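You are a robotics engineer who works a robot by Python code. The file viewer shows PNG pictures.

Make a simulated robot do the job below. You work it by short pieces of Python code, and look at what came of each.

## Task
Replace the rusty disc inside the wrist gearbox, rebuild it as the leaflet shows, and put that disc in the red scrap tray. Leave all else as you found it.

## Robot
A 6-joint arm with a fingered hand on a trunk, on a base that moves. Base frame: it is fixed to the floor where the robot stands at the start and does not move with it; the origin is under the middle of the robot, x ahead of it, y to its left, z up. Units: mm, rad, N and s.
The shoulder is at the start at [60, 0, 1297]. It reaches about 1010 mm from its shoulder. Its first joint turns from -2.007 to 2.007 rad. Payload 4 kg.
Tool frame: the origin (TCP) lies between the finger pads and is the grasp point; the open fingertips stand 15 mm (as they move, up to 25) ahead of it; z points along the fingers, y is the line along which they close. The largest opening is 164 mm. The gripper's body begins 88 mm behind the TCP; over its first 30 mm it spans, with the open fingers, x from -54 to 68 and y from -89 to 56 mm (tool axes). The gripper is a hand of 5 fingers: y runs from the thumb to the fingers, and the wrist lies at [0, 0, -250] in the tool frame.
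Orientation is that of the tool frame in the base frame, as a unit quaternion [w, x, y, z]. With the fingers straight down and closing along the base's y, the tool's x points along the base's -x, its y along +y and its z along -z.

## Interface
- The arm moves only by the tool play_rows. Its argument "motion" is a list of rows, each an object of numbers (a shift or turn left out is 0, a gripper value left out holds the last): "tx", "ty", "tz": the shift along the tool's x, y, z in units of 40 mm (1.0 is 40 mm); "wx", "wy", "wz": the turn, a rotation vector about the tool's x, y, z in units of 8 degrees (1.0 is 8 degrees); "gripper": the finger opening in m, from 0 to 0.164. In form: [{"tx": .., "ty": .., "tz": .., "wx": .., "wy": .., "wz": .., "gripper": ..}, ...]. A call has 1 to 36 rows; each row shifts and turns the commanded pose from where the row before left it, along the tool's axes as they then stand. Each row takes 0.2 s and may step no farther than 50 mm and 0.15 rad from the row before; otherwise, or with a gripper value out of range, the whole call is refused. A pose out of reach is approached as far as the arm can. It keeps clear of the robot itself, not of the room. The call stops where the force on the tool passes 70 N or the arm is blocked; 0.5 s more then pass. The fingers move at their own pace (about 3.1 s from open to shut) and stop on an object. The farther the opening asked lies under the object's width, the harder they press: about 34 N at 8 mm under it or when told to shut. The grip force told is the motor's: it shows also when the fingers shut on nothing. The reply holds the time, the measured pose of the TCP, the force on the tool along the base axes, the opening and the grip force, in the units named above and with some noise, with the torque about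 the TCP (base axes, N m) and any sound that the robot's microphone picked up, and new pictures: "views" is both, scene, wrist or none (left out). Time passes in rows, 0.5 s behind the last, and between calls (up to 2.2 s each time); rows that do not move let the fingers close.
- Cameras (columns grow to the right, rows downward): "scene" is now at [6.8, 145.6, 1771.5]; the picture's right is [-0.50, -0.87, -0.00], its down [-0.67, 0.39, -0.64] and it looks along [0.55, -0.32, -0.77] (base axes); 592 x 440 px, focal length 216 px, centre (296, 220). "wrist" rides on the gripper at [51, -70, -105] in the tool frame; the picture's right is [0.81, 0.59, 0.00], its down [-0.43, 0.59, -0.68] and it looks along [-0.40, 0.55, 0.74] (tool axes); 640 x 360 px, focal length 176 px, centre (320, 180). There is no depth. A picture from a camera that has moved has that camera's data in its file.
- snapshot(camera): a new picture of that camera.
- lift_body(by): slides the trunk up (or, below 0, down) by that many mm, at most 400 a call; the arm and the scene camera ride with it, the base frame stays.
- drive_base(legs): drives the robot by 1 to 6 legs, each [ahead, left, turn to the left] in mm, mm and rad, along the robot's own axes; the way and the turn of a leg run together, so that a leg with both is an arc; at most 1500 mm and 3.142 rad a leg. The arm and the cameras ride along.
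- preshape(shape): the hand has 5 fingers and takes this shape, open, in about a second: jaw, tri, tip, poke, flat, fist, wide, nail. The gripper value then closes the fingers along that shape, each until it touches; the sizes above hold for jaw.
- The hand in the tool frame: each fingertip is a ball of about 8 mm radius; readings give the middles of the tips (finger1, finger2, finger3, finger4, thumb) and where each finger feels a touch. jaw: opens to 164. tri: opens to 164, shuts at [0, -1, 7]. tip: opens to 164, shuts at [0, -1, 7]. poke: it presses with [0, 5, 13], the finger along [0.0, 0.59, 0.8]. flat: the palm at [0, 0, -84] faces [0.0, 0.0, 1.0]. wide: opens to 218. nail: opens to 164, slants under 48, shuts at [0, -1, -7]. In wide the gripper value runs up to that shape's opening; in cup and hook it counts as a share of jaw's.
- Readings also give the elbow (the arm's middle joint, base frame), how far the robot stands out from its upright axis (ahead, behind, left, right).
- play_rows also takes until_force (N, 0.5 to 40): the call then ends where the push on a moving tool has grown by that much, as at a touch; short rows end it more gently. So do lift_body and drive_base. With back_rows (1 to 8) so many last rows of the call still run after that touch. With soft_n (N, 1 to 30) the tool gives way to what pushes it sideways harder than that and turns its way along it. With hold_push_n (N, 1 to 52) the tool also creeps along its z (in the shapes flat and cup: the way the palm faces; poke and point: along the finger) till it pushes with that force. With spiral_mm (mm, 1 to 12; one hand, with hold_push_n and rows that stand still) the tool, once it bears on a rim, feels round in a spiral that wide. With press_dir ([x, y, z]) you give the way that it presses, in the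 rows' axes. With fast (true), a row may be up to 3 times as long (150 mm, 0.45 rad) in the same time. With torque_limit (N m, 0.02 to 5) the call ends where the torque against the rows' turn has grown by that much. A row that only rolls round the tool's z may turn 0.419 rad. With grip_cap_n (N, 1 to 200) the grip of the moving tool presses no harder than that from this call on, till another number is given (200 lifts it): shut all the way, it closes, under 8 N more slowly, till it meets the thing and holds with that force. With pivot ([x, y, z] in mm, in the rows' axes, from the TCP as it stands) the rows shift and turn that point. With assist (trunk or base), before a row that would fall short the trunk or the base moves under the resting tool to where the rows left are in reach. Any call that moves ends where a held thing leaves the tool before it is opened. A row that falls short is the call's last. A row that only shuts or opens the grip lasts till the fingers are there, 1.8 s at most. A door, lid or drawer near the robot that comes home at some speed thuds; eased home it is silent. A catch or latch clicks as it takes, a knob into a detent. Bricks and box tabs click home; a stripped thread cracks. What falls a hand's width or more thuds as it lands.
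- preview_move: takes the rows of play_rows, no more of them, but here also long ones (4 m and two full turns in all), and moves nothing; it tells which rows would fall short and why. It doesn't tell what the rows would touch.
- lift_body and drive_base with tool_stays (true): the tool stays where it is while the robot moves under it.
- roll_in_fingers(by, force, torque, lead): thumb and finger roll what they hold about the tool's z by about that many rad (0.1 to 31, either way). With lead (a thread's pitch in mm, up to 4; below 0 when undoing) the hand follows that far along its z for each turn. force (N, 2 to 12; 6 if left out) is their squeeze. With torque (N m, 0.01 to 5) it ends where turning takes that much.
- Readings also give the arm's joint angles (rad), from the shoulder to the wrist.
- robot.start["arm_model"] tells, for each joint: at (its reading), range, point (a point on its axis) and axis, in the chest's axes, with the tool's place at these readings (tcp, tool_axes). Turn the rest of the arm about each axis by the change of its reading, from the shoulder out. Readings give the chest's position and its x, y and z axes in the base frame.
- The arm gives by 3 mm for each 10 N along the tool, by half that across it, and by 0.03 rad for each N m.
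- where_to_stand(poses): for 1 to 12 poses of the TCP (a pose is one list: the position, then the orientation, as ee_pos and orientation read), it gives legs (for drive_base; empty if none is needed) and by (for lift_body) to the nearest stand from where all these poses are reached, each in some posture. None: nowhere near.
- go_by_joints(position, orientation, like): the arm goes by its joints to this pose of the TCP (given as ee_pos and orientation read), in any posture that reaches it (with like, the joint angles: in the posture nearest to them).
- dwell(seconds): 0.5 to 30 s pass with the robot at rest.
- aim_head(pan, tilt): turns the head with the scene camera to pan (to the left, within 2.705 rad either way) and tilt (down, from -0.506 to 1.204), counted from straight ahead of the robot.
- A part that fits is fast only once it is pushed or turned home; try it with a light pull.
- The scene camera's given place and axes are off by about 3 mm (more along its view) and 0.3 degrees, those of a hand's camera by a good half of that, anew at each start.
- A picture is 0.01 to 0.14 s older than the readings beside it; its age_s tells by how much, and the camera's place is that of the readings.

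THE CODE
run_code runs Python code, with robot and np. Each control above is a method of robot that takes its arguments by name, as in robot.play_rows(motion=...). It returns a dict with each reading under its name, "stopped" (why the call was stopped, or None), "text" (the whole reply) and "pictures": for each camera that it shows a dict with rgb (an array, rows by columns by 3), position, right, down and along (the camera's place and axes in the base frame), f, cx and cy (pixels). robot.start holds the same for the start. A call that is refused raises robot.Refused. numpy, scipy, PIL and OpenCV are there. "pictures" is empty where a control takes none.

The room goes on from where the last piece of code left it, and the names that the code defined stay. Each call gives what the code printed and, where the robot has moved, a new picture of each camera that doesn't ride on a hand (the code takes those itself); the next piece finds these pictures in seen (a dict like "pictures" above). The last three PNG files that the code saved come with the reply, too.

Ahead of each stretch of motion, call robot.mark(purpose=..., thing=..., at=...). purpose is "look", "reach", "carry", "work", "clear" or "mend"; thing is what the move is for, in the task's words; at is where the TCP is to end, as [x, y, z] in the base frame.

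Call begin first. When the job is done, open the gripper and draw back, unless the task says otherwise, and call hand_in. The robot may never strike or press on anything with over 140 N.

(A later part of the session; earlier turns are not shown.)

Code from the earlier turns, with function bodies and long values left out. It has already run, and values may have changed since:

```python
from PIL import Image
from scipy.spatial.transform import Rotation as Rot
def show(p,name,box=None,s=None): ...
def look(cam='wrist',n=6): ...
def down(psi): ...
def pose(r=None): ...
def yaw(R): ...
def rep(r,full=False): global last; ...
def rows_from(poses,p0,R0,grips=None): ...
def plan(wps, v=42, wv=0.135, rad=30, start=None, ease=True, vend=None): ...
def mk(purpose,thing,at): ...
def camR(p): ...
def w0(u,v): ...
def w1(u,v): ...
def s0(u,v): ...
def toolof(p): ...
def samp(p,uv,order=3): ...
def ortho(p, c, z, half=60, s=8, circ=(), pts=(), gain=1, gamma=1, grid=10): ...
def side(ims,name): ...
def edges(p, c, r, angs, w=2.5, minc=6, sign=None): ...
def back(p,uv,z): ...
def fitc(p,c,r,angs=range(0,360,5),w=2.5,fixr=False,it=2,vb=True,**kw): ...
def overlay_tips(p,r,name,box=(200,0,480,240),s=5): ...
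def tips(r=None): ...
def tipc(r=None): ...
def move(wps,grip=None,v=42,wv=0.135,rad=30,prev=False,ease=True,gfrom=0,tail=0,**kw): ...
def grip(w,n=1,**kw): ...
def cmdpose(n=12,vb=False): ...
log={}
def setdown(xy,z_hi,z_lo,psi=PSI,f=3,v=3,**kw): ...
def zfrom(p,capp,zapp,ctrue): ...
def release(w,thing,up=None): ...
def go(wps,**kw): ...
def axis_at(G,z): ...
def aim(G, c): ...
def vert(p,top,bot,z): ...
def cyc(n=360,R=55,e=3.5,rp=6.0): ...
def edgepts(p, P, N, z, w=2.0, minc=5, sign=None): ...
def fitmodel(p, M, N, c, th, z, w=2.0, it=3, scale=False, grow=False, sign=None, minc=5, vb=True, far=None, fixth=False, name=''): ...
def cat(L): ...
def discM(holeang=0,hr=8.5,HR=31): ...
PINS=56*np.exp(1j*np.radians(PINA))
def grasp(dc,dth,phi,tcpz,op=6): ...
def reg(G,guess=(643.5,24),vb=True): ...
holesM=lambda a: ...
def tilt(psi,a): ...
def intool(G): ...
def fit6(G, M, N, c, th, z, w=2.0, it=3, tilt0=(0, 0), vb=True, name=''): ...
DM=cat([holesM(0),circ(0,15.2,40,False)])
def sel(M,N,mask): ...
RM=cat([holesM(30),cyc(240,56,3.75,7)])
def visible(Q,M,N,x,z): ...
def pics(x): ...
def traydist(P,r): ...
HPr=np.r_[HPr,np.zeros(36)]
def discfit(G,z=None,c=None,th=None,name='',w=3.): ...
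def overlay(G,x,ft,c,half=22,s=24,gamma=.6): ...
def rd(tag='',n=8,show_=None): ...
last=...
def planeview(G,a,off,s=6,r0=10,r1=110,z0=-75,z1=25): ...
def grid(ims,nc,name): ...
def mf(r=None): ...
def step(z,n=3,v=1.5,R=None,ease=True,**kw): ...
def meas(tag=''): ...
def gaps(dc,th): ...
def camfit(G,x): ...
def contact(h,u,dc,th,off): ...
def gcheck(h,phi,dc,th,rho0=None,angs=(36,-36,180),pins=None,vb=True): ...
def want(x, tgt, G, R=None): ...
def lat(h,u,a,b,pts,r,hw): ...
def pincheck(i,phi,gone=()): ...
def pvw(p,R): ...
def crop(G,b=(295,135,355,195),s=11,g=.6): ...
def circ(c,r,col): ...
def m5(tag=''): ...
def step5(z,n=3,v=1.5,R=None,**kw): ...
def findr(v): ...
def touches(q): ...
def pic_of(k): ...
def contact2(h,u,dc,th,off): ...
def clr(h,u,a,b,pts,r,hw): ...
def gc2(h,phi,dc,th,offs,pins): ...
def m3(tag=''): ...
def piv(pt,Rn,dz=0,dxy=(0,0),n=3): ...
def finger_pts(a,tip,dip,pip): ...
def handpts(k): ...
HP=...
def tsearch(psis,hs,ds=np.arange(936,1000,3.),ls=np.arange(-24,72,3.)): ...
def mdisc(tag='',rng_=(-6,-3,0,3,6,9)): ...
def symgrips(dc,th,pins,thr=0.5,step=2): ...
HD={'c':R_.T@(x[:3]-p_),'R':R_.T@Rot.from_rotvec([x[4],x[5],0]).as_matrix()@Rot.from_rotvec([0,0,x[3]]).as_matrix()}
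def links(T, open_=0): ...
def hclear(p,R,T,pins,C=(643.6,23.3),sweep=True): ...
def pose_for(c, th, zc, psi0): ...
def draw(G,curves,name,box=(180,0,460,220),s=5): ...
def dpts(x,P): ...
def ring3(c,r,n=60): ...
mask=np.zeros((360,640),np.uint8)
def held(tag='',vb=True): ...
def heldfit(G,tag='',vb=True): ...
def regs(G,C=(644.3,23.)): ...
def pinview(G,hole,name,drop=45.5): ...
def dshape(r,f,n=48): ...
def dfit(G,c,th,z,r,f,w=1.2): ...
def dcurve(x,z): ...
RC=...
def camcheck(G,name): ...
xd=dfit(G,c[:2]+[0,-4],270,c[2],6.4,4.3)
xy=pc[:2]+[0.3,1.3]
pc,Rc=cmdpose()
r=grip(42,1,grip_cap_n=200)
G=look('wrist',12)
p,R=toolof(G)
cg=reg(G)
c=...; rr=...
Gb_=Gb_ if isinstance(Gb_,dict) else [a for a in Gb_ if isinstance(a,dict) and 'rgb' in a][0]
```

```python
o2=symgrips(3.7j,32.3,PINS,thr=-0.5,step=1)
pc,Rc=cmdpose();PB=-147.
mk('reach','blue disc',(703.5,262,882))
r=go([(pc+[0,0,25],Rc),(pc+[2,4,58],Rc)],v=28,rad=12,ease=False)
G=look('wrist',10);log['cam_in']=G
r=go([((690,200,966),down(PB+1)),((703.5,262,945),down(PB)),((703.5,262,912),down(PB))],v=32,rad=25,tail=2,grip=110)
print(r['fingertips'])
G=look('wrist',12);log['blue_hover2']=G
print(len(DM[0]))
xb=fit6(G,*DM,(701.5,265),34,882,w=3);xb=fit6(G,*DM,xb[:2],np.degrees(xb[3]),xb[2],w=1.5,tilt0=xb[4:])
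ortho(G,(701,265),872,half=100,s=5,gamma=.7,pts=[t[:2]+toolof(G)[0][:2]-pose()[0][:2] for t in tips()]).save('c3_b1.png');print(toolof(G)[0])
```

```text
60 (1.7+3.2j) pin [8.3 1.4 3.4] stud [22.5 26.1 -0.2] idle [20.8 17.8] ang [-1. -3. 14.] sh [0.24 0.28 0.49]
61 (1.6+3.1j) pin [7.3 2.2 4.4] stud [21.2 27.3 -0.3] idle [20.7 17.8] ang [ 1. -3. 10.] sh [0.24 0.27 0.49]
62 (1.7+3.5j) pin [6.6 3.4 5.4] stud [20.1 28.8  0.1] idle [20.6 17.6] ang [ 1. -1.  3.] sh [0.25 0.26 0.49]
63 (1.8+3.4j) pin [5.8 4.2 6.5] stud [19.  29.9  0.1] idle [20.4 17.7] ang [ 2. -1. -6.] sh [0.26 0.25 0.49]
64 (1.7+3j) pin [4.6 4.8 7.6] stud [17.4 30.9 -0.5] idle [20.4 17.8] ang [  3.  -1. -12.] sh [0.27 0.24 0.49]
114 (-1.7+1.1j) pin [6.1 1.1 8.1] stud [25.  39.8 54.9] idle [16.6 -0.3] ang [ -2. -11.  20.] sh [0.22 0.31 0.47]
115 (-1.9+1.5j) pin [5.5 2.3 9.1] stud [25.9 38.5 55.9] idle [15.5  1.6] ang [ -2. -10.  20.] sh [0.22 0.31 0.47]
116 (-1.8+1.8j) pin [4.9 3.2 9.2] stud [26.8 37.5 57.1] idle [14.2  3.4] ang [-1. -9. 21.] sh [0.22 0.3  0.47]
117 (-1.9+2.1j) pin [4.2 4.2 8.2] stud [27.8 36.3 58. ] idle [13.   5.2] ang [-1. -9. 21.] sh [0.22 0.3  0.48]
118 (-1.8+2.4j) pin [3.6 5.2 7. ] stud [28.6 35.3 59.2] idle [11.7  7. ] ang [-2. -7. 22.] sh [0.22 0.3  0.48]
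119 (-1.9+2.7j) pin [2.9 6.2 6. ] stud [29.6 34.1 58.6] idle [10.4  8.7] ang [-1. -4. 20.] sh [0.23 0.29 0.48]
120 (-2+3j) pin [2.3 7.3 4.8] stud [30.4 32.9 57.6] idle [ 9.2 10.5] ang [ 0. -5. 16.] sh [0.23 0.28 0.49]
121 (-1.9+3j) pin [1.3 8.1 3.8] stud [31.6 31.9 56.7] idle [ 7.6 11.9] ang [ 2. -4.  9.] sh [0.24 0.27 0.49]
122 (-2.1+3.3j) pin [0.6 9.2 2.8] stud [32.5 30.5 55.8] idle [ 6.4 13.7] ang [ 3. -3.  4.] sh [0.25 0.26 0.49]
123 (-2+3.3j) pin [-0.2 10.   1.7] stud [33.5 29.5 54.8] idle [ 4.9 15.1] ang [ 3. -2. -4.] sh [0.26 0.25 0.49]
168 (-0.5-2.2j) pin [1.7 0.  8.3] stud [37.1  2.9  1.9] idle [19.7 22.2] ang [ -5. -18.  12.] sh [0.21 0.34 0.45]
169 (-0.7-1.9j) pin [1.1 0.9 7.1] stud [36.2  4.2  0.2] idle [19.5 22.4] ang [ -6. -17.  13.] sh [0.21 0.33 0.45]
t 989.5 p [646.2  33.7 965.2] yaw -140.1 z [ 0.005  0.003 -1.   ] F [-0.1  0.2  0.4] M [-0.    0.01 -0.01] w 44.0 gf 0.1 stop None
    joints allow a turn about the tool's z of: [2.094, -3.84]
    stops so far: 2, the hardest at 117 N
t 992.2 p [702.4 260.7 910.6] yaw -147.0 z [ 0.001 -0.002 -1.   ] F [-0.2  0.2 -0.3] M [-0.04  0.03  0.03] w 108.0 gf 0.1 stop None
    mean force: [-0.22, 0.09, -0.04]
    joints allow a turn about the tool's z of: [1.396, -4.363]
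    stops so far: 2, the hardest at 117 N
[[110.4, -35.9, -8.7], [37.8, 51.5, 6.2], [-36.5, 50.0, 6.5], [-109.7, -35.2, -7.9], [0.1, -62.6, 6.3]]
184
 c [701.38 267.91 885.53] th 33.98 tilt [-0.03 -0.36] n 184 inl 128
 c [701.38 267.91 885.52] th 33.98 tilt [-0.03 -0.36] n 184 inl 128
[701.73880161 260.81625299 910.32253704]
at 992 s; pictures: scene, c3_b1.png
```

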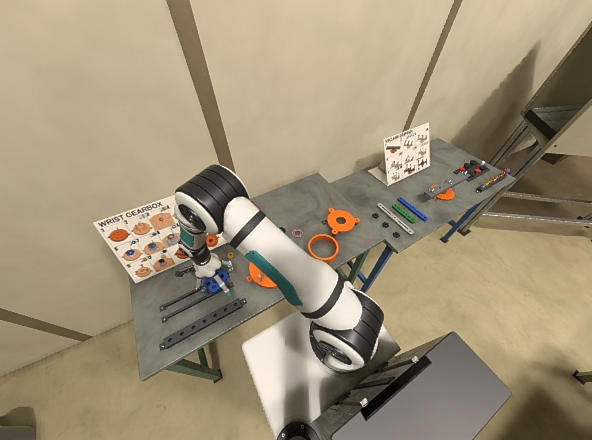

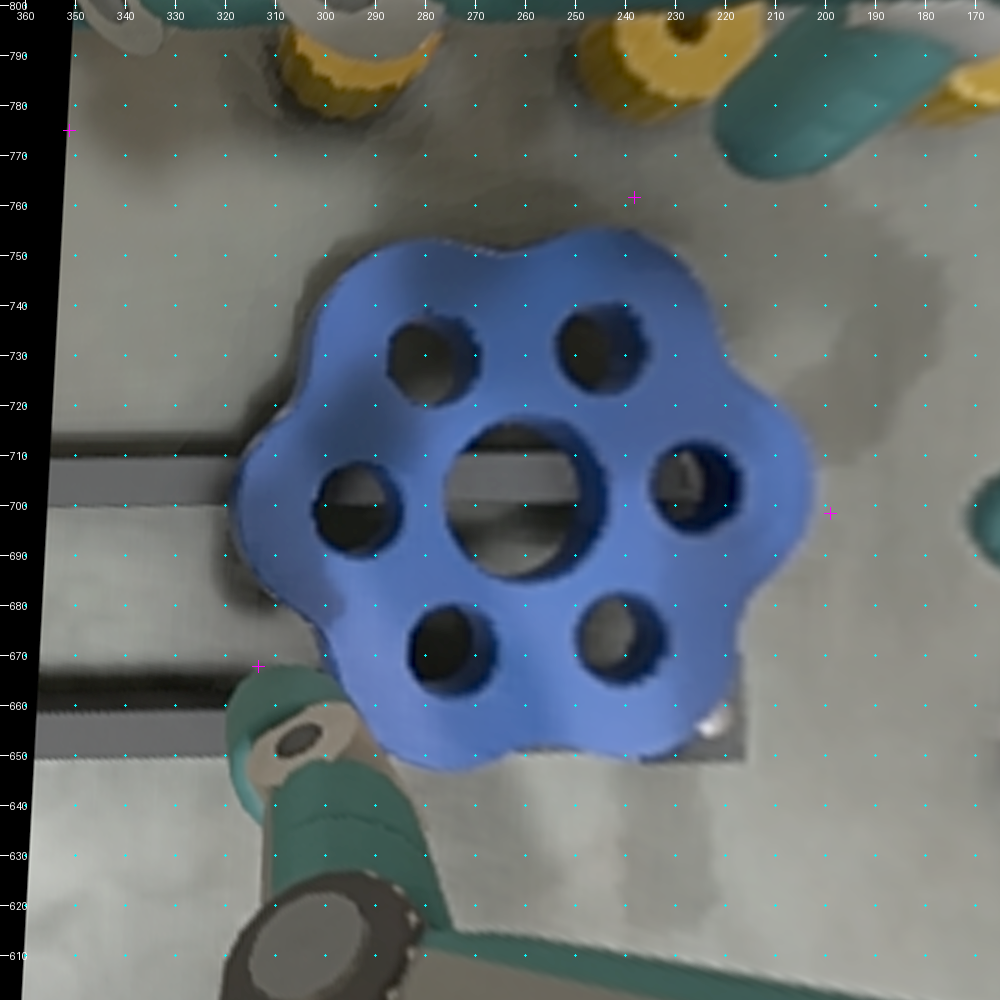

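```python
ish=abs(RM[0])<42
BM=(np.where(ish,RM[0]*np.exp(1j*np.radians(30)),RM[0]),np.where(ish,RM[1]*np.exp(1j*np.radians(30)),RM[1]))
print(ish.sum(),len(ish))
for z0 in (882,885.5):
    xb=fit6(G,*BM,(701.4,267.9-(885.5-z0)*.6),34,z0,w=2);xb=fit6(G,*BM,xb[:2],np.degrees(xb[3]),xb[2],w=1.2,tilt0=xb[4:])
xh=fit6(G,BM[0][ish],BM[1][ish],xb[:2],np.degrees(xb[3]),xb[2],w=1.2)
xo=fit6(Gb_,*BM,(701.4,266),34,884,w=3);xo=fit6(Gb_,*BM,xo[:2],np.degrees(xo[3]),xo[2],w=1.2,tilt0=xo[4:])
draw(G,[(dpts(xb,BM[0]),'red')],'c3_b2.png',box=(220,40,420,220),s=6)
print(log['cover_set'][0] if isinstance(log['cover_set'],tuple) else '')
```

```text
144 384
 c [701.64 267.45 884.66] th 33.80 tilt [0.29 0.08] n 384 inl 249
 c [701.64 267.45 884.66] th 33.80 tilt [0.29 0.08] n 384 inl 249
 c [701.64 267.45 884.66] th 33.80 tilt [0.29 0.08] n 384 inl 249
 c [701.64 267.45 884.66] th 33.80 tilt [0.29 0.08] n 384 inl 249
 c [701.4  267.94 885.67] th 33.95 tilt [-0.2  -0.31] n 144 inl 94
 c [701.9  265.34 883.49] th 33.80 tilt [-0.09  0.05] n 374 inl 237
 c [701.9  265.34 883.49] th 33.80 tilt [-0.09  0.05] n 374 inl 237
(array([ 699.65175084, -407.34939246,  888.3       ]), array([[ 0.0012507 ,  0.99999348, -0.00338676],
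       [ 0.99998692, -0.00126748, -0.00495544],
       [-0.0049597 , -0.00338052, -0.99998199]]))
at 992 s; pictures: c3_b2.png
```

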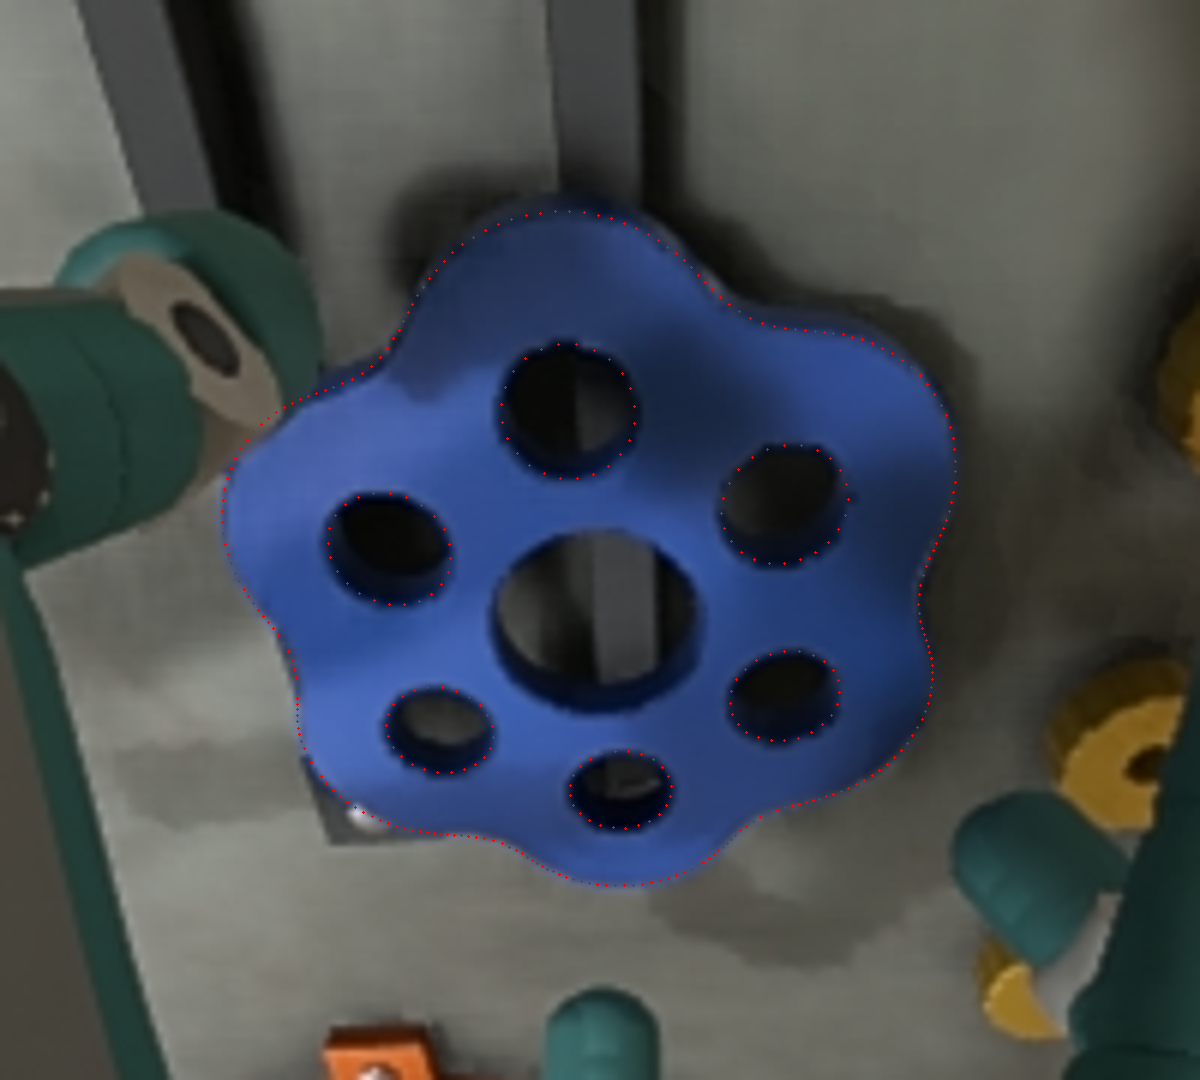

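```python
RBl=down(PB);hc=xb[:2]+3.7*np.array([np.cos(np.radians(303.8)),np.sin(np.radians(303.8))])
xy=aim(G,hc)
r=move([((*xy,900),RBl)],v=8,ease=False)
r=move([((*xy,885.5),RBl)],v=4,ease=False,until_force=3);print(touches(r))
mask[:]=0
def setmask(T):
    mask[:]=0;p,R=np.zeros(3),np.eye(3)
    return
RMs=RM
def bfit(G,tag='',M=None):
    M=M or BM;p,R=toolof(G)
    c0=p+R@HD['c'];Rd=R@HD['R'];n=Rd[:,2];t0=np.array((-np.arcsin(n[1]),np.arcsin(n[0])));th=np.degrees(np.arctan2(Rd[1,0],Rd[0,0]))
    x=fit6(G,*M,c0[:2],th,c0[2],w=2.5,vb=False,tilt0=t0);x=fit6(G,*M,x[:2],np.degrees(x[3]),x[2],w=1.3,tilt0=x[4:],name=tag)
    Rd=Rot.from_rotvec([x[4],x[5],0]).as_matrix()@Rot.from_rotvec([0,0,x[3]]).as_matrix()
    HD['c']=R.T@(x[:3]-p);HD['R']=R.T@Rd;n_=-HD['R'][:,2]
    top=lambda q:HD['c'][2]-((np.array(q[:2])-HD['c'][:2])@n_[:2])/n_[2]
    T=touches(last);F=last['fingertips']
    print('   in tool',HD['c'].round(2),'sag %.1f roll %.1f'%(np.degrees(np.arcsin(n_[1])),np.degrees(np.arcsin(n_[0]))),'site depth',[float(round(F[k][2]-top(F[k]),1)) for k in (1,2,4)],'contact depth',[None if T[k] is None else float(round(T[k][2]-top(T[k]),1)) for k in (1,2,4)])
    return x
def sethd(G,x):
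    p_,R_=toolof(G);HD['c']=R_.T@(x[:3]-p_);HD['R']=R_.T@Rot.from_rotvec([x[4],x[5],0]).as_matrix()@Rot.from_rotvec([0,0,x[3]]).as_matrix()
G=look('wrist',12);sethd(G,xb);x=bfit(G,'down')
```

```text
off [1.96 3.56] aim [705.15 265.59] camz-cmdz -1.6
t 993.1 p [705.8 266.9 900.2] yaw -147.0 z [ 0.001 -0.002 -1.   ] F [-1.1  0.4 -0.8] M [0.02 0.03 0.  ] w 108.0 gf 0.1 stop None
    joints allow a turn about the tool's z of: [1.396, -4.363]
    stops so far: 2, the hardest at 117 N
t 994.2 p [704.9 265.8 885.2] yaw -147.0 z [ 0.001 -0.002 -1.   ] F [ 0.  -0.9 -0.1] M [-0.01  0.02 -0.01] w 108.0 gf 0.1 stop None
    joints allow a turn about the tool's z of: [1.396, -4.363]
    stops so far: 2, the hardest at 117 N
[None, None, None, None, None]
down c [702.02 267.37 883.7 ] th 33.84 tilt [0.31 0.18] n 384 inl 263
   in tool [ 0.01 -3.55  0.59] sag -0.2 roll -0.0 site depth [5.4, 5.7, 5.9] contact depth [None, None, None]
at 994 s; pictures: scene
```

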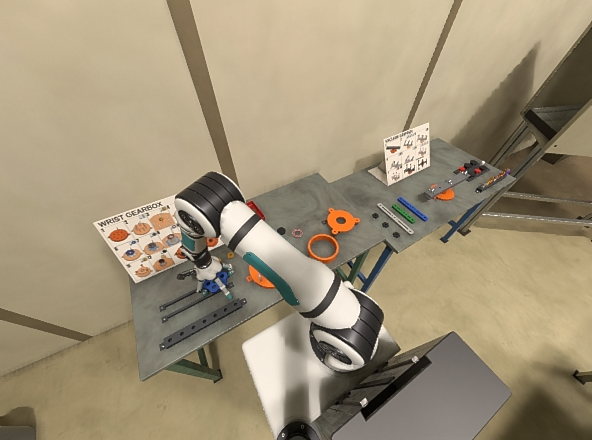

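```python
r=move([((*xy,883.5),RBl)],v=2,ease=False,grip=None)
r=grip(80,3,grip_cap_n=14);print(r['fingertips'],touches(r))
G=look('wrist',12);x=bfit(G,'shut')
if not r['stopped'] and r['finger_force']>6:
    mk('carry','blue disc',(646,31,909))
    r=move([((*xy,895),RBl)],v=4,tail=2)
    print(r['fingertips'],touches(r))
    G=look('wrist',12);x=bfit(G,'up')
```

```text
t 994.9 p [705.5 265.4 882.6] yaw -147.0 z [ 0.001 -0.002 -1.   ] F [ 0.2 -0.6  0.1] M [-0.01  0.02  0.01] w 108.0 gf 0.0 stop None
    joints allow a turn about the tool's z of: [1.396, -4.363]
    stops so far: 2, the hardest at 117 N
t 996.6 p [705.4 265.3 882.5] yaw -147.0 z [ 0.001 -0.002 -1.   ] F [-0.3 -0.9  0.5] M [-0.01  0.01  0.05] w 93.8 gf 14.1 stop None
    mean force: [-0.43, -0.56, -0.1]
    touch: [-, [29.3, 41.4, 6.5], [-29.7, 41.2, 5.9], -, [1.2, -49.3, 5.9]]
    joints allow a turn about the tool's z of: [1.396, -4.363]
    stops so far: 2, the hardest at 117 N
  tips centre [705.11 263.68] dia 95.2 z [877.1 877.  875.8]
[[95.9, -29.8, 1.4], [33.1, 45.0, 5.5], [-33.1, 46.7, 5.6], [-95.0, -31.3, 3.8], [0.8, -54.4, 6.6]] [None, [29.3, 41.4, 6.5], [-29.7, 41.2, 5.9], None, [1.2, -49.3, 5.9]]
shut c [702.35 267.53 884.88] th 33.34 tilt [0.23 0.2 ] n 384 inl 259
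   in tool [-0.04 -3.92 -1.4 ] sag -0.2 roll -0.1 site depth [6.7, 6.9, 8.2] contact depth [7.7, 7.2, 7.4]
t 998.2 p [704.  266.9 895.1] yaw -147.0 z [ 0.001 -0.002 -1.   ] F [-0.7  0.5 -4.4] M [-0.01  0.01 -0.03] w 93.8 gf 13.8 stop None
    mean force: [-0.21, 0.3, -4.21]
    touch: [-, [28.5, 41.2, 6.1], [-29.8, 40.1, 6.2], -, [1.1, -48.8, 5.5]]
    joints allow a turn about the tool's z of: [1.396, -4.363]
    stops so far: 2, the hardest at 117 N
[[90.0, -28.9, 5.2], [33.1, 45.0, 5.5], [-32.6, 46.4, 7.7], [-95.0, -31.3, 3.8], [0.8, -54.4, 6.6]] [None, [28.5, 41.2, 6.1], [-29.8, 40.1, 6.2], None, [1.1, -48.8, 5.5]]
up c [701.82 268.6  894.04] th 33.34 tilt [-0.09 -0.3 ] n 384 inl 256
   in tool [ 0.01 -4.05 -0.53] sag 0.4 roll 0.1 site depth [6.4, 8.5, 6.8] contact depth [7.0, 7.0, 5.7]
at 998 s; pictures: scene
```

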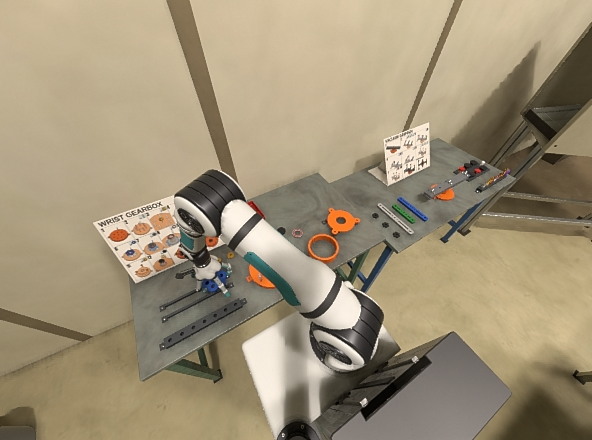

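```python
RB3=down(-28);hx=np.array([646.0,31.6])
r=move([((*xy,955),down(PB+18)),((655,70,966),down(-42)),((*hx,958),RB3),((*hx,931),RB3)],v=27,wv=.12,rad=22,tail=1)
print(r['fingertips'],touches(r))
G=look('wrist',12);log['blue_over']=G;x=bfit(G,'over');cg=reg(G)
draw(G,[(dpts(x,BM[0]),'red')]+[(ring3((cg[0]+q.real,cg[1]+q.imag,913.5),5,24),'lime') for q in PINS],'c3_b3.png',box=(200,20,440,240),s=5)
```

```text
t 1002.9 p [646.4  32.2 929.2] yaw -27.8 z [-0.002 -0.006 -1.   ] F [-0.2 -0.9 -4.6] M [ 0.01 -0.04  0.01] w 93.8 gf 14.0 stop None
    touch: [-, [28.6, 41.1, 6.5], [-30.1, 41.4, 6.6], -, [0.8, -49.3, 6.9]]
    joints allow a turn about the tool's z of: [4.014, -1.92]
    stops so far: 2, the hardest at 117 N
[[90.0, -28.9, 5.2], [32.0, 44.9, 5.8], [-33.0, 45.4, 5.6], [-95.0, -31.3, 3.8], [0.8, -54.4, 6.6]] [None, [28.6, 41.1, 6.5], [-30.1, 41.4, 6.6], None, [0.8, -49.3, 6.9]]
over c [644.02  28.45 928.97] th 152.17 tilt [ 0.01 -0.11] n 383 inl 262
   in tool [ 0.06 -3.86 -0.07] sag 0.6 roll -0.1 site depth [6.3, 6.2, 6.2] contact depth [6.9, 7.2, 6.5]
pins c [643.82  23.17] th -0.70 s 1.0000 g -0.18 n 67 inl 36 med 0.48 z 913.5
at 1003 s; pictures: scene, c3_b3.png
```

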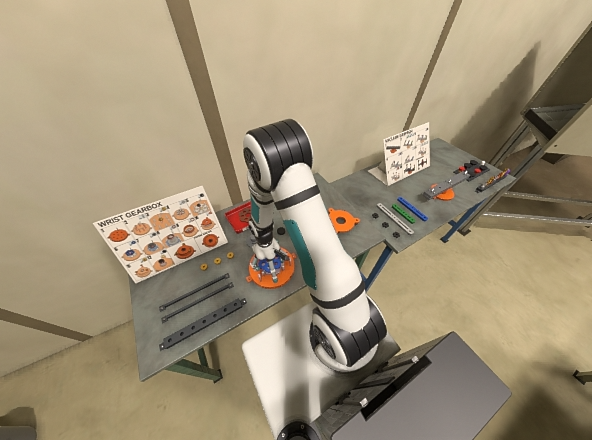

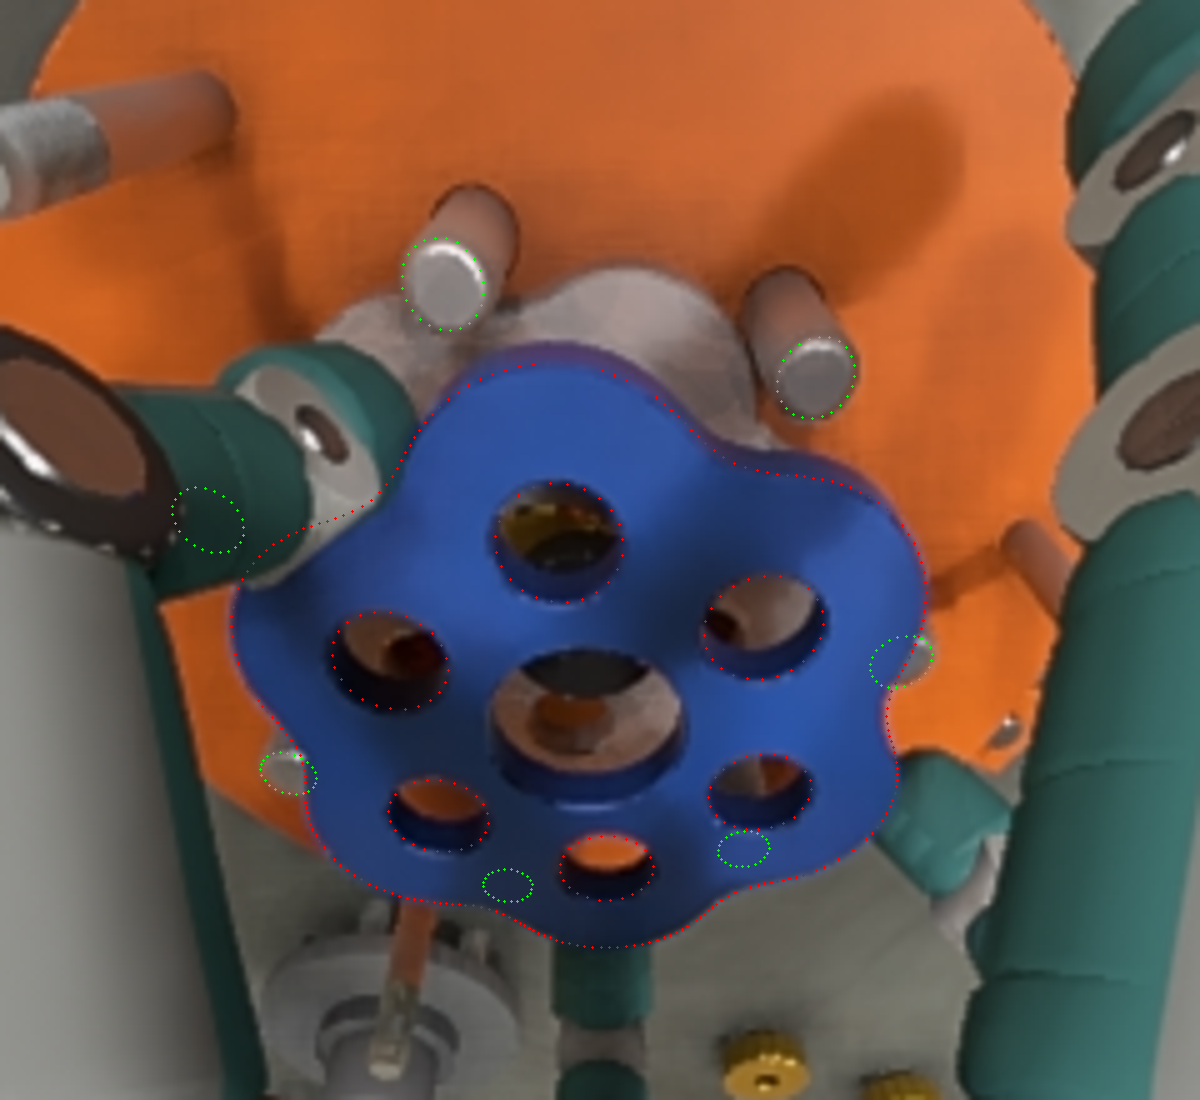

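```python
pc,Rc=cmdpose(vb=True);xy=pc[:2]+[-0.5,-1.2]
r=move([((*xy,926),RB3),((*xy,902),RB3)],v=2.5,ease=False,until_force=3,rad=1)
print(r['fingertips'],touches(r))
G=look('wrist',12);x=bfit(G,'touch');cg=reg(G);print((x[:2]-cg[:2]).round(2))
draw(G,[(dpts(x,BM[0]),'red')]+[(ring3((cg[0]+q.real,cg[1]+q.imag,913.5),5,24),'lime') for q in PINS],'c3_b4.png',box=(200,20,440,240),s=5)
```

```text
cmd [646.91  31.6  930.6 ] yaw -27.9 [ 1.9e-03 -4.0e-04 -1.0e+00] meas-cmd [-0.5  0.6 -1.4]
t 1005.8 p [644.8  30.7 907.5] yaw -27.8 z [ 0.  0. -1.] F [-0.3  1.6 -3.8] M [-0.02  0.02 -0.03] w 93.9 gf 14.2 stop stopped in row 12: the force on the tool changed by as much as was asked; the commanded pose now lies on the row's line, as far along as the tool got
    touch: [-, [29.2, 40.8, 5.9], [-29.3, 41.3, 6.0], -, [0.6, -48.6, 7.4]]
    joints allow a turn about the tool's z of: [4.014, -1.92]
    stops so far: 2, the hardest at 117 N
    stopped in row 12: the force on the tool changed by as much as was asked; the commanded pose now lies on the row's line, as far along as the tool got
[[90.0, -28.9, 5.2], [32.0, 44.9, 5.8], [-32.1, 45.6, 5.4], [-95.0, -31.3, 3.8], [0.8, -54.4, 6.6]] [None, [29.2, 40.8, 5.9], [-29.3, 41.3, 6.0], None, [0.6, -48.6, 7.4]]
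touch c [643.59  28.15 906.06] th 151.67 tilt [ 0.1  -0.64] n 384 inl 246
   in tool [ 0.06 -3.64 -0.06] sag 0.4 roll -0.6 site depth [5.9, 6.2, 6.3] contact depth [6.0, 6.7, 7.1]
pins c [644.57  24.61] th 0.33 s 1.0000 g 0.18 n 97 inl 63 med 0.33 z 913.5 
[-0.98  3.55]
at 1006 s; pictures: scene, c3_b4.png
```

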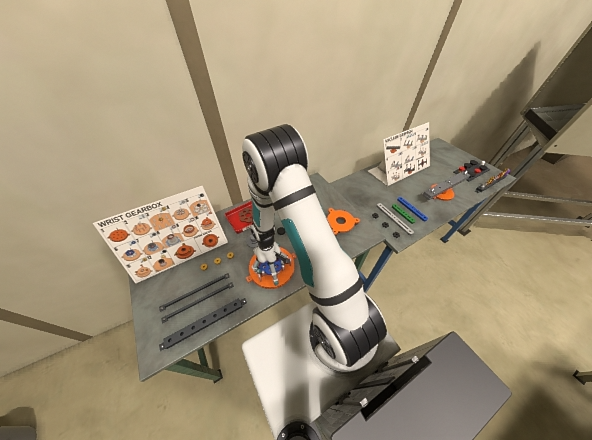

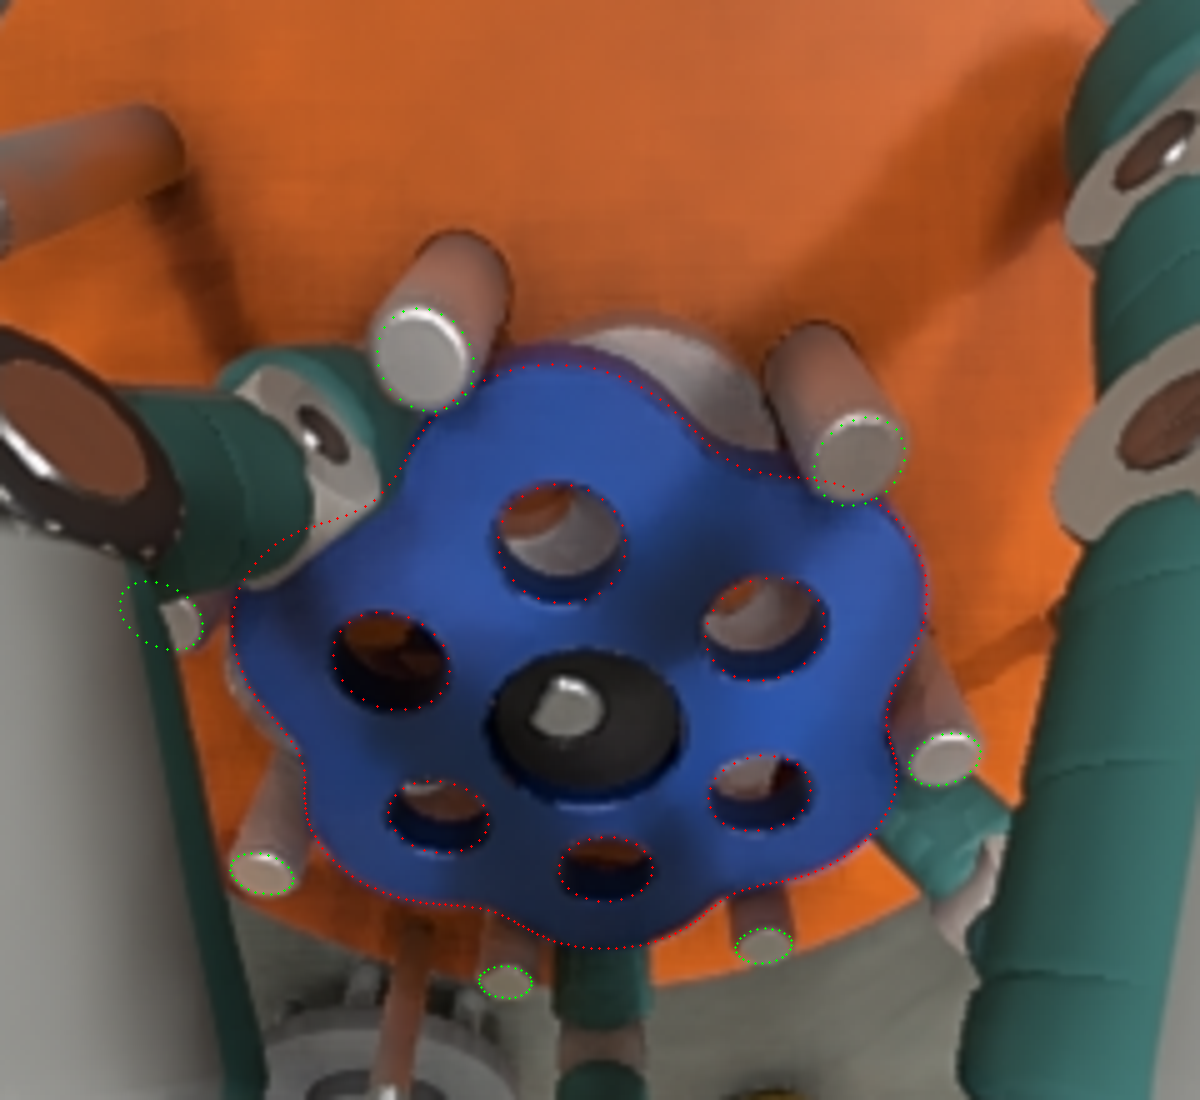

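```python
pc,Rc=cmdpose()
mk('clear','blue disc',pc+[0,0,55])
r=grip(104,1,grip_cap_n=200);print(r['fingertips'],touches(r))
G=look('wrist',12);x=fit6(G,*BM,x[:2],np.degrees(x[3]),901.5,w=2.5);cg=reg(G);print((x[:2]-cg[:2]).round(2))
r=go([(pc+[0,0,25],Rc),(pc+[0,0,56],Rc)],v=24,rad=12,ease=False)
G=look('wrist',12);log['blue_in']=G
x=fit6(G,*BM,x[:2],np.degrees(x[3]),901.5,w=2.5);cg=reg(G);print((x[:2]-cg[:2]).round(2))
ortho(G,(644,24),901.5,half=70,s=7,gamma=.7).save('c3_b5.png')
for k in ['hub_grip','hub_set','bear_grip','bear_set','ring_grip','ring_set','cover_grip','cover_set','cap_grip','nutB_set']:
    v=log[k];print(k,[np.round(a[0],1) if isinstance(a,tuple) else (a if isinstance(a,list) else type(a)) for a in v] if isinstance(v,tuple) else type(v))
print(HP,HPr if np.size(HPr)<20 else np.shape(HPr))
```

```text
[ -40.85684748,   41.22477343,   23.67202079],
       [ -45.11908308,   44.93074186,   32.5026066 ],
       [ -49.38131869,   48.63671029,   41.3331924 ],
       [ -53.77271294,   52.4549808 ,   50.43137172],
       [  14.89586386, -110.78808946,   21.17128529],
       [  13.71948743, -106.75637929,   27.95862289],
       [  12.54311101, -102.72466913,   34.74596049],
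       [  11.33108681,  -98.57078593,   41.73897498],
       [  11.33108681,  -98.57078593,   41.73897498],
       [   9.73068982,  -91.91478733,   49.1081345 ],
       [   8.13029283,  -85.25878872,   56.47729403],
       [   6.48139896,  -78.40109319,   64.06976141],
       [  14.89586386, -110.78808946,   21.17128529],
       [  13.71948743, -106.75637929,   27.95862289],
       [  12.54311101, -102.72466913,   34.74596049],
       [  11.33108681,  -98.57078593,   41.73897498],
       [  11.33108681,  -98.57078593,   41.73897498],
       [   9.73068982,  -91.91478733,   49.1081345 ],
       [   8.13029283,  -85.25878872,   56.47729403],
       [   6.48139896,  -78.40109319,   64.06976141],
       [  51.88929159,   99.01206464,   21.17128529],
       [  49.40493325,   95.62584079,   27.95862289],
       [  46.92057491,   92.23961693,   34.74596049],
       [  44.36093299,   88.75078023,   41.73897498],
       [  44.36093299,   88.75078023,   41.73897498],
       [  40.58056615,   83.04355547,   49.1081345 ],
       [  36.80019931,   77.3363307 ,   56.47729403],
       [  32.9052759 ,   71.45615973,   64.06976141],
       [  51.88929159,   99.01206464,   21.17128529],
       [  49.40493325,   95.62584079,   27.95862289],
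       [  46.92057491,   92.23961693,   34.74596049],
       [  44.36093299,   88.75078023,   41.73897498],
       [  44.36093299,   88.75078023,   41.73897498],
       [  40.58056615,   83.04355547,   49.1081345 ],
       [  36.80019931,   77.3363307 ,   56.47729403],
       [  32.9052759 ,   71.45615973,   64.06976141]]), array([[  75.73466665,  -13.35406511,   21.49569416],
       [  75.42877142,  -13.30012752,   29.0596407 ],
       [  75.12287619,  -13.24618994,   36.62358724],
       [  74.80771141,  -13.19061789,   44.41674428],
       [  74.80771141,  -13.19061789,   44.41674428],
       [  73.59722508,  -12.97717649,   54.80863452],
       [  72.38673875,  -12.76373509,   65.20052475],
       [  71.13957101,  -12.54382577,   75.90732075],
       [ -54.87727279,  -27.32852899,    9.39670586],
       [ -56.89736525,  -27.85865857,   16.8432832 ],
       [ -58.91745772,  -28.38878816,   24.28986054],
       [ -60.99876512,  -28.93498227,   31.96209173],
       [ -60.99876512,  -28.93498227,   31.96209173],
       [ -64.26316489,  -29.93507187,   41.62248069],
       [ -67.52756467,  -30.93516148,   51.28286966],
       [ -70.89088565,  -31.96555682,   61.23599768],
       [ -42.22086088,   44.44954973,    9.39670586],
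       [ -43.93781187,   45.63862091,   16.8432832 ],
       [ -45.65476286,   46.82769208,   24.28986054],
       [ -47.42374267,   48.05279571,   31.96209173],
       [ -47.42374267,   48.05279571,   31.96209173],
       [ -50.14922426,   50.10906301,   41.62248069],
       [ -52.87470585,   52.16533031,   51.28286966],
       [ -55.6827778 ,   54.28390874,   61.23599768],
       [  15.01312577, -113.22308614,   32.73195724],
       [  13.84401965, -109.03331279,   39.18599592],
       [  12.67491354, -104.84353944,   45.64003459],
       [  11.47037996, -100.52680326,   52.28965019],
       [  11.47037996, -100.52680326,   52.28965019],
       [   9.8394948 ,  -93.5467385 ,   59.48509559],
       [   8.20860964,  -86.56667374,   66.68054099],
       [   6.52830372,  -79.37509186,   74.09403019],
       [  15.01312577, -113.22308614,   32.73195724],
       [  13.84401965, -109.03331279,   39.18599592],
       [  12.67491354, -104.84353944,   45.64003459],
       [  11.47037996, -100.52680326,   52.28965019],
       [  11.47037996, -100.52680326,   52.28965019],
       [   9.8394948 ,  -93.5467385 ,   59.48509559],
       [   8.20860964,  -86.56667374,   66.68054099],
       [   6.52830372,  -79.37509186,   74.09403019],
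       [  52.83229964,  101.26010712,   32.73195724],
       [  50.30071237,   97.72286586,   39.18599592],
       [  47.7691251 ,   94.1856246 ,   45.64003459],
       [  45.16082307,   90.54119422,   52.28965019],
       [  45.16082307,   90.54119422,   52.28965019],
       [  41.24096957,   84.53987445,   59.48509559],
       [  37.32111607,   78.53855467,   66.68054099],
       [  33.28247913,   72.35537673,   74.09403019],
       [  52.83229964,  101.26010712,   32.73195724],
       [  50.30071237,   97.72286586,   39.18599592],
       [  47.7691251 ,   94.1856246 ,   45.64003459],
       [  45.16082307,   90.54119422,   52.28965019],
       [  45.16082307,   90.54119422,   52.28965019],
       [  41.24096957,   84.53987445,   59.48509559],
       [  37.32111607,   78.53855467,   66.68054099],
       [  33.28247913,   72.35537673,   74.09403019]]), array([[  77.1233683 ,  -13.59893067,   30.23483293],
       [  76.75652386,  -13.5342461 ,   37.82286569],
       [  76.38967942,  -13.46956153,   45.41089844],
       [  76.01171848,  -13.40291682,   53.22887158],
       [  76.01171848,  -13.40291682,   53.22887158],
       [  74.40390981,  -13.11941677,   63.6827598 ],
       [  72.79610115,  -12.83591672,   74.13664803],
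       [  71.13957101,  -12.54382577,   84.90732075],
       [ -65.6219264 ,  -32.59619011,   17.49995336],
       [ -66.90332393,  -32.76416799,   25.00818243],
       [ -68.18472147,  -32.93214587,   32.5164115 ],
       [ -69.50494923,  -33.10521399,   40.25216267],
       [ -69.50494923,  -33.10521399,   40.25216267],
       [ -70.76104158,  -33.08069244,   50.74235479],
       [ -72.01713393,  -33.05617088,   61.23254691],
       [ -73.31128969,  -33.03090626,   72.04062364],
       [ -50.51588639,   53.07441998,   17.49995336],
       [ -51.66255438,   53.67053133,   25.00818243],
       [ -52.80922236,   54.26664267,   32.5164115 ],
       [ -53.99063787,   54.88081799,   40.25216267],
       [ -53.99063787,   54.88081799,   40.25216267],
       [ -55.17936544,   55.28738416,   50.74235479],
       [ -56.36809302,   55.69395032,   61.23254691],
       [ -57.59284265,   56.11283667,   72.04062364],
       [  15.13038767, -115.65808281,   44.29262919],
       [  13.96855187, -111.31024628,   50.41336894],
       [  12.80671606, -106.96240975,   56.53410869],
       [  11.60967312, -102.4828206 ,   62.8403254 ],
       [  11.60967312, -102.4828206 ,   62.8403254 ],
       [   9.94829979,  -95.17868968,   69.86205668],
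       [   8.28692646,  -87.87455876,   76.88378796],
       [   6.57520848,  -80.34909054,   84.11829897],
       [  15.13038767, -115.65808281,   44.29262919],
       [  13.96855187, -111.31024628,   50.41336894],
       [  12.80671606, -106.96240975,   56.53410869],
       [  11.60967312, -102.4828206 ,   62.8403254 ],
       [  11.60967312, -102.4828206 ,   62.8403254 ],
       [   9.94829979,  -95.17868968,   69.86205668],
       [   8.28692646,  -87.87455876,   76.88378796],
       [   6.57520848,  -80.34909054,   84.11829897],
       [  53.7753077 ,  103.50814959,   44.29262919],
       [  51.1964915 ,   99.81989094,   50.41336894],
       [  48.6176753 ,   96.13163228,   56.53410869],
       [  45.96071315,   92.33160821,   62.8403254 ],
       [  45.96071315,   92.33160821,   62.8403254 ],
       [  41.90137298,   86.03619343,   69.86205668],
       [  37.84203282,   79.74077864,   76.88378796],
       [  33.65968235,   73.25459372,   84.11829897],
       [  53.7753077 ,  103.50814959,   44.29262919],
       [  51.1964915 ,   99.81989094,   50.41336894],
       [  48.6176753 ,   96.13163228,   56.53410869],
       [  45.96071315,   92.33160821,   62.8403254 ],
       [  45.96071315,   92.33160821,   62.8403254 ],
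       [  41.90137298,   86.03619343,   69.86205668],
       [  37.84203282,   79.74077864,   76.88378796],
       [  33.65968235,   73.25459372,   84.11829897]])] (186,)
at 1008 s; pictures: scene, c3_b5.png
```

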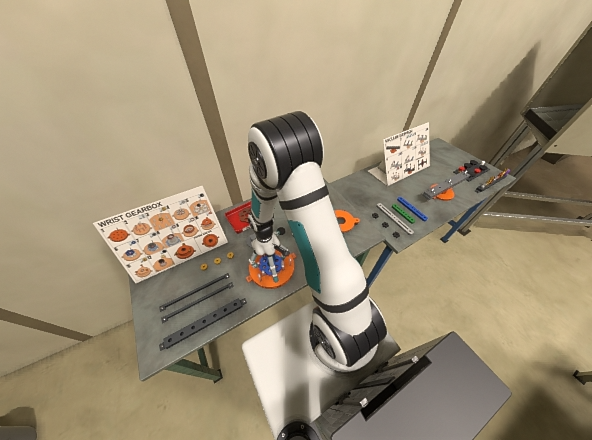

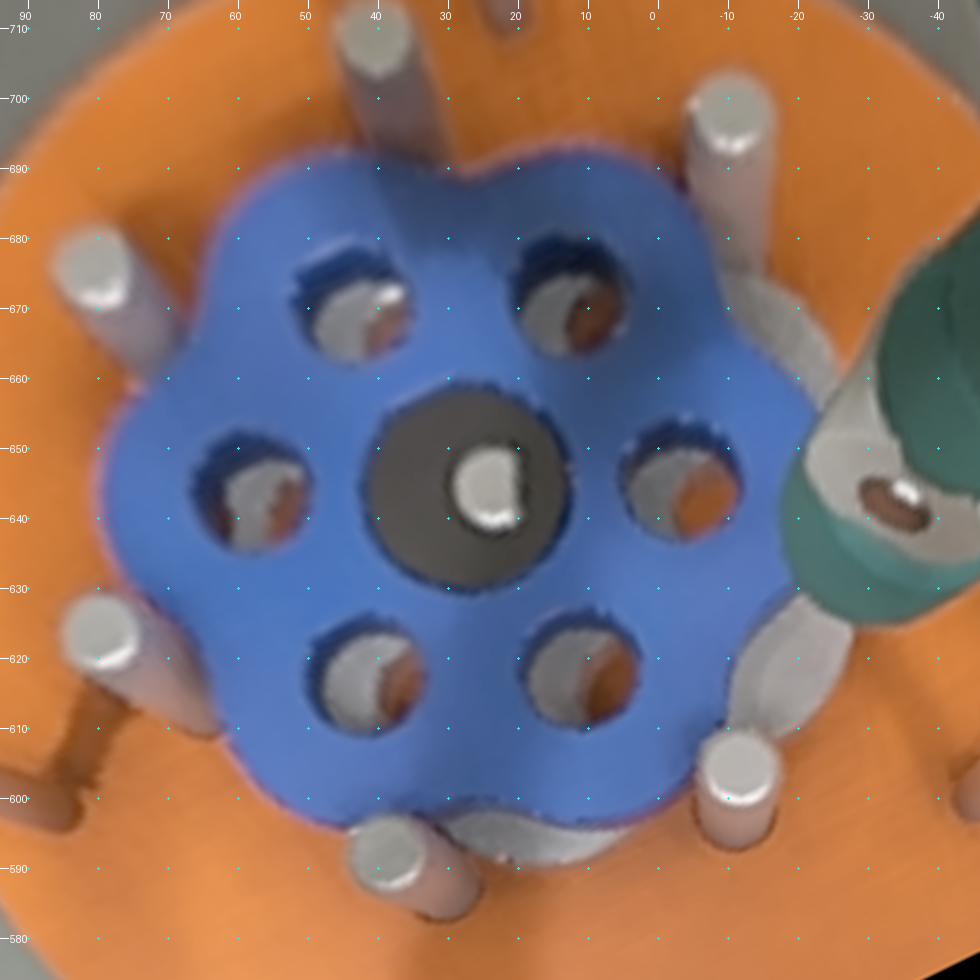

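```python
x=fit6(G,*BM,x[:2],np.degrees(x[3]),901.5,w=2.);cg=reg(G);print((x[:2]-cg[:2]).round(2))
for k in ['hub_grip','hub_set','bear_grip','bear_set','ring_grip','ring_set','cover_grip','cover_set','cap_grip','nutB_set']:
    v=log[k];print(k,[np.round(a[0],1).tolist() if isinstance(a,tuple) else (a if isinstance(a,list) else type(a).__name__) for a in v] if isinstance(v,tuple) else type(v))
print(last['text'][:300])
def getpic(v): return v if isinstance(v,dict) and 'rgb' in v else [a for a in v if isinstance(a,dict) and 'rgb' in a][0]
W=Image.new('RGB',(1500,700))
W.paste(crop(getpic(log['hub_up']),(245,90,395,230),5,.8),(0,0));W.paste(crop(getpic(log['hub_setpic']),(245,90,395,230),5,.8),(750,0));W.save('c3_hub0.png')
```

```text
c [644.36  27.3  901.18] th 151.80 tilt [ 0.35 -0.5 ] n 378 inl 241
pins c [644.67  23.8 ] th 0.14 s 1.0000 g -0.03 n 89 inl 64 med 0.22 z 913.5 
[-0.31  3.49]
hub_grip [[643.6, 23.3, 939.3], [643.8, 24.5, 937.9], [[94.4, -30.4, 2.7], [13.1, 17.4, 6.2], [-13.0, 17.1, 6.9], [-95.7, -29.8, 3.0], [0.7, -21.3, 6.0]], 'dict']
hub_set [[808.7, 39.7, 914.8], [808.2, 40.1, 915.4], [[94.4, -30.4, 2.7], [12.1, 17.4, 5.7], [-13.0, 17.1, 6.9], [-95.7, -29.8, 3.0], [0.7, -21.3, 6.0]]]
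bear_grip [[645.0, 24.8, 931.2], [643.5, 24.5, 933.0], [[95.7, -31.2, 3.0], [18.3, 24.0, 6.4], [-20.2, 26.9, 6.0], [-99.1, -32.8, 0.1], [0.1, -30.4, 5.8]], 'dict']
bear_set [[750.0, -170.6, 874.4], [750.2, -170.2, 875.2], [[89.5, -28.7, 4.8], [17.6, 25.1, 6.1], [-18.7, 25.1, 5.7], [-90.3, -28.9, 4.1], [0.7, -31.6, 6.2]]]
ring_grip [[645.4, 23.4, 921.7], [644.3, 24.7, 920.8], [[97.7, -30.7, 1.1], [44.5, 62.4, 6.7], [-45.1, 61.3, 6.5], [-97.6, -32.1, 0.9], [-0.2, -76.7, 7.1]], 'dict']
ring_set [[605.9, -228.6, 899.8], [604.9, -228.0, 898.7], [[89.1, -29.3, 5.1], [45.2, 61.4, 6.9], [-45.1, 61.3, 6.5], [-94.3, -31.5, 3.3], [-0.5, -78.0, 6.9]]]
cover_grip [[643.4, 23.2, 933.9], [643.8, 24.3, 935.0], [[102.2, -33.1, -0.7], [45.6, 62.3, 6.7], [-45.0, 62.1, 7.7], [-100.6, -32.3, -0.6], [0.2, -77.0, 6.7]], 'dict']
cover_set [[699.7, -407.3, 888.3], [700.6, -408.7, 887.0], [[100.1, -32.5, -0.1], [46.5, 60.8, 6.6], [-44.5, 60.7, 6.9], [-91.2, -28.8, 4.3], [-0.1, -79.0, 7.7]]]
cap_grip [[644.6, 23.7, 946.1], [643.7, 24.0, 945.1], [[95.8, -30.9, 2.5], [16.5, 22.4, 5.5], [-15.3, 21.3, 5.1], [-97.5, -31.4, 0.8], [-0.3, -25.2, 5.7]], 'dict']
nutB_set [[794.4, 169.1, 876.8], [795.6, 169.6, 876.7], [[89.6, -29.1, 4.9], [12.0, 16.0, 6.3], [-12.1, 15.1, 6.8], [-89.1, -29.2, 6.0], [0.1, -19.9, 5.7]], 'dict']
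time_s: 1008.4
ee_pos: [612.8, -208.1, 961.6]
orientation: [0.0, 0.416, 0.909, 0.0]
force: [0.0, 0.9, 0.2]
moment: [0.01, 0.03, 0.03]
grip_width: 103.8
finger_force: 0.1
shape: tri
fingertips: [[109.2, -36.0, -6.9], [34.9, 48.4, 7.1], [-35.3, 48.8, 6.9], [-112.3, -36.1, -11.5], [-0.6, -60.9, 5.5]]
j
at 1008 s; pictures: c3_hub0.png
```

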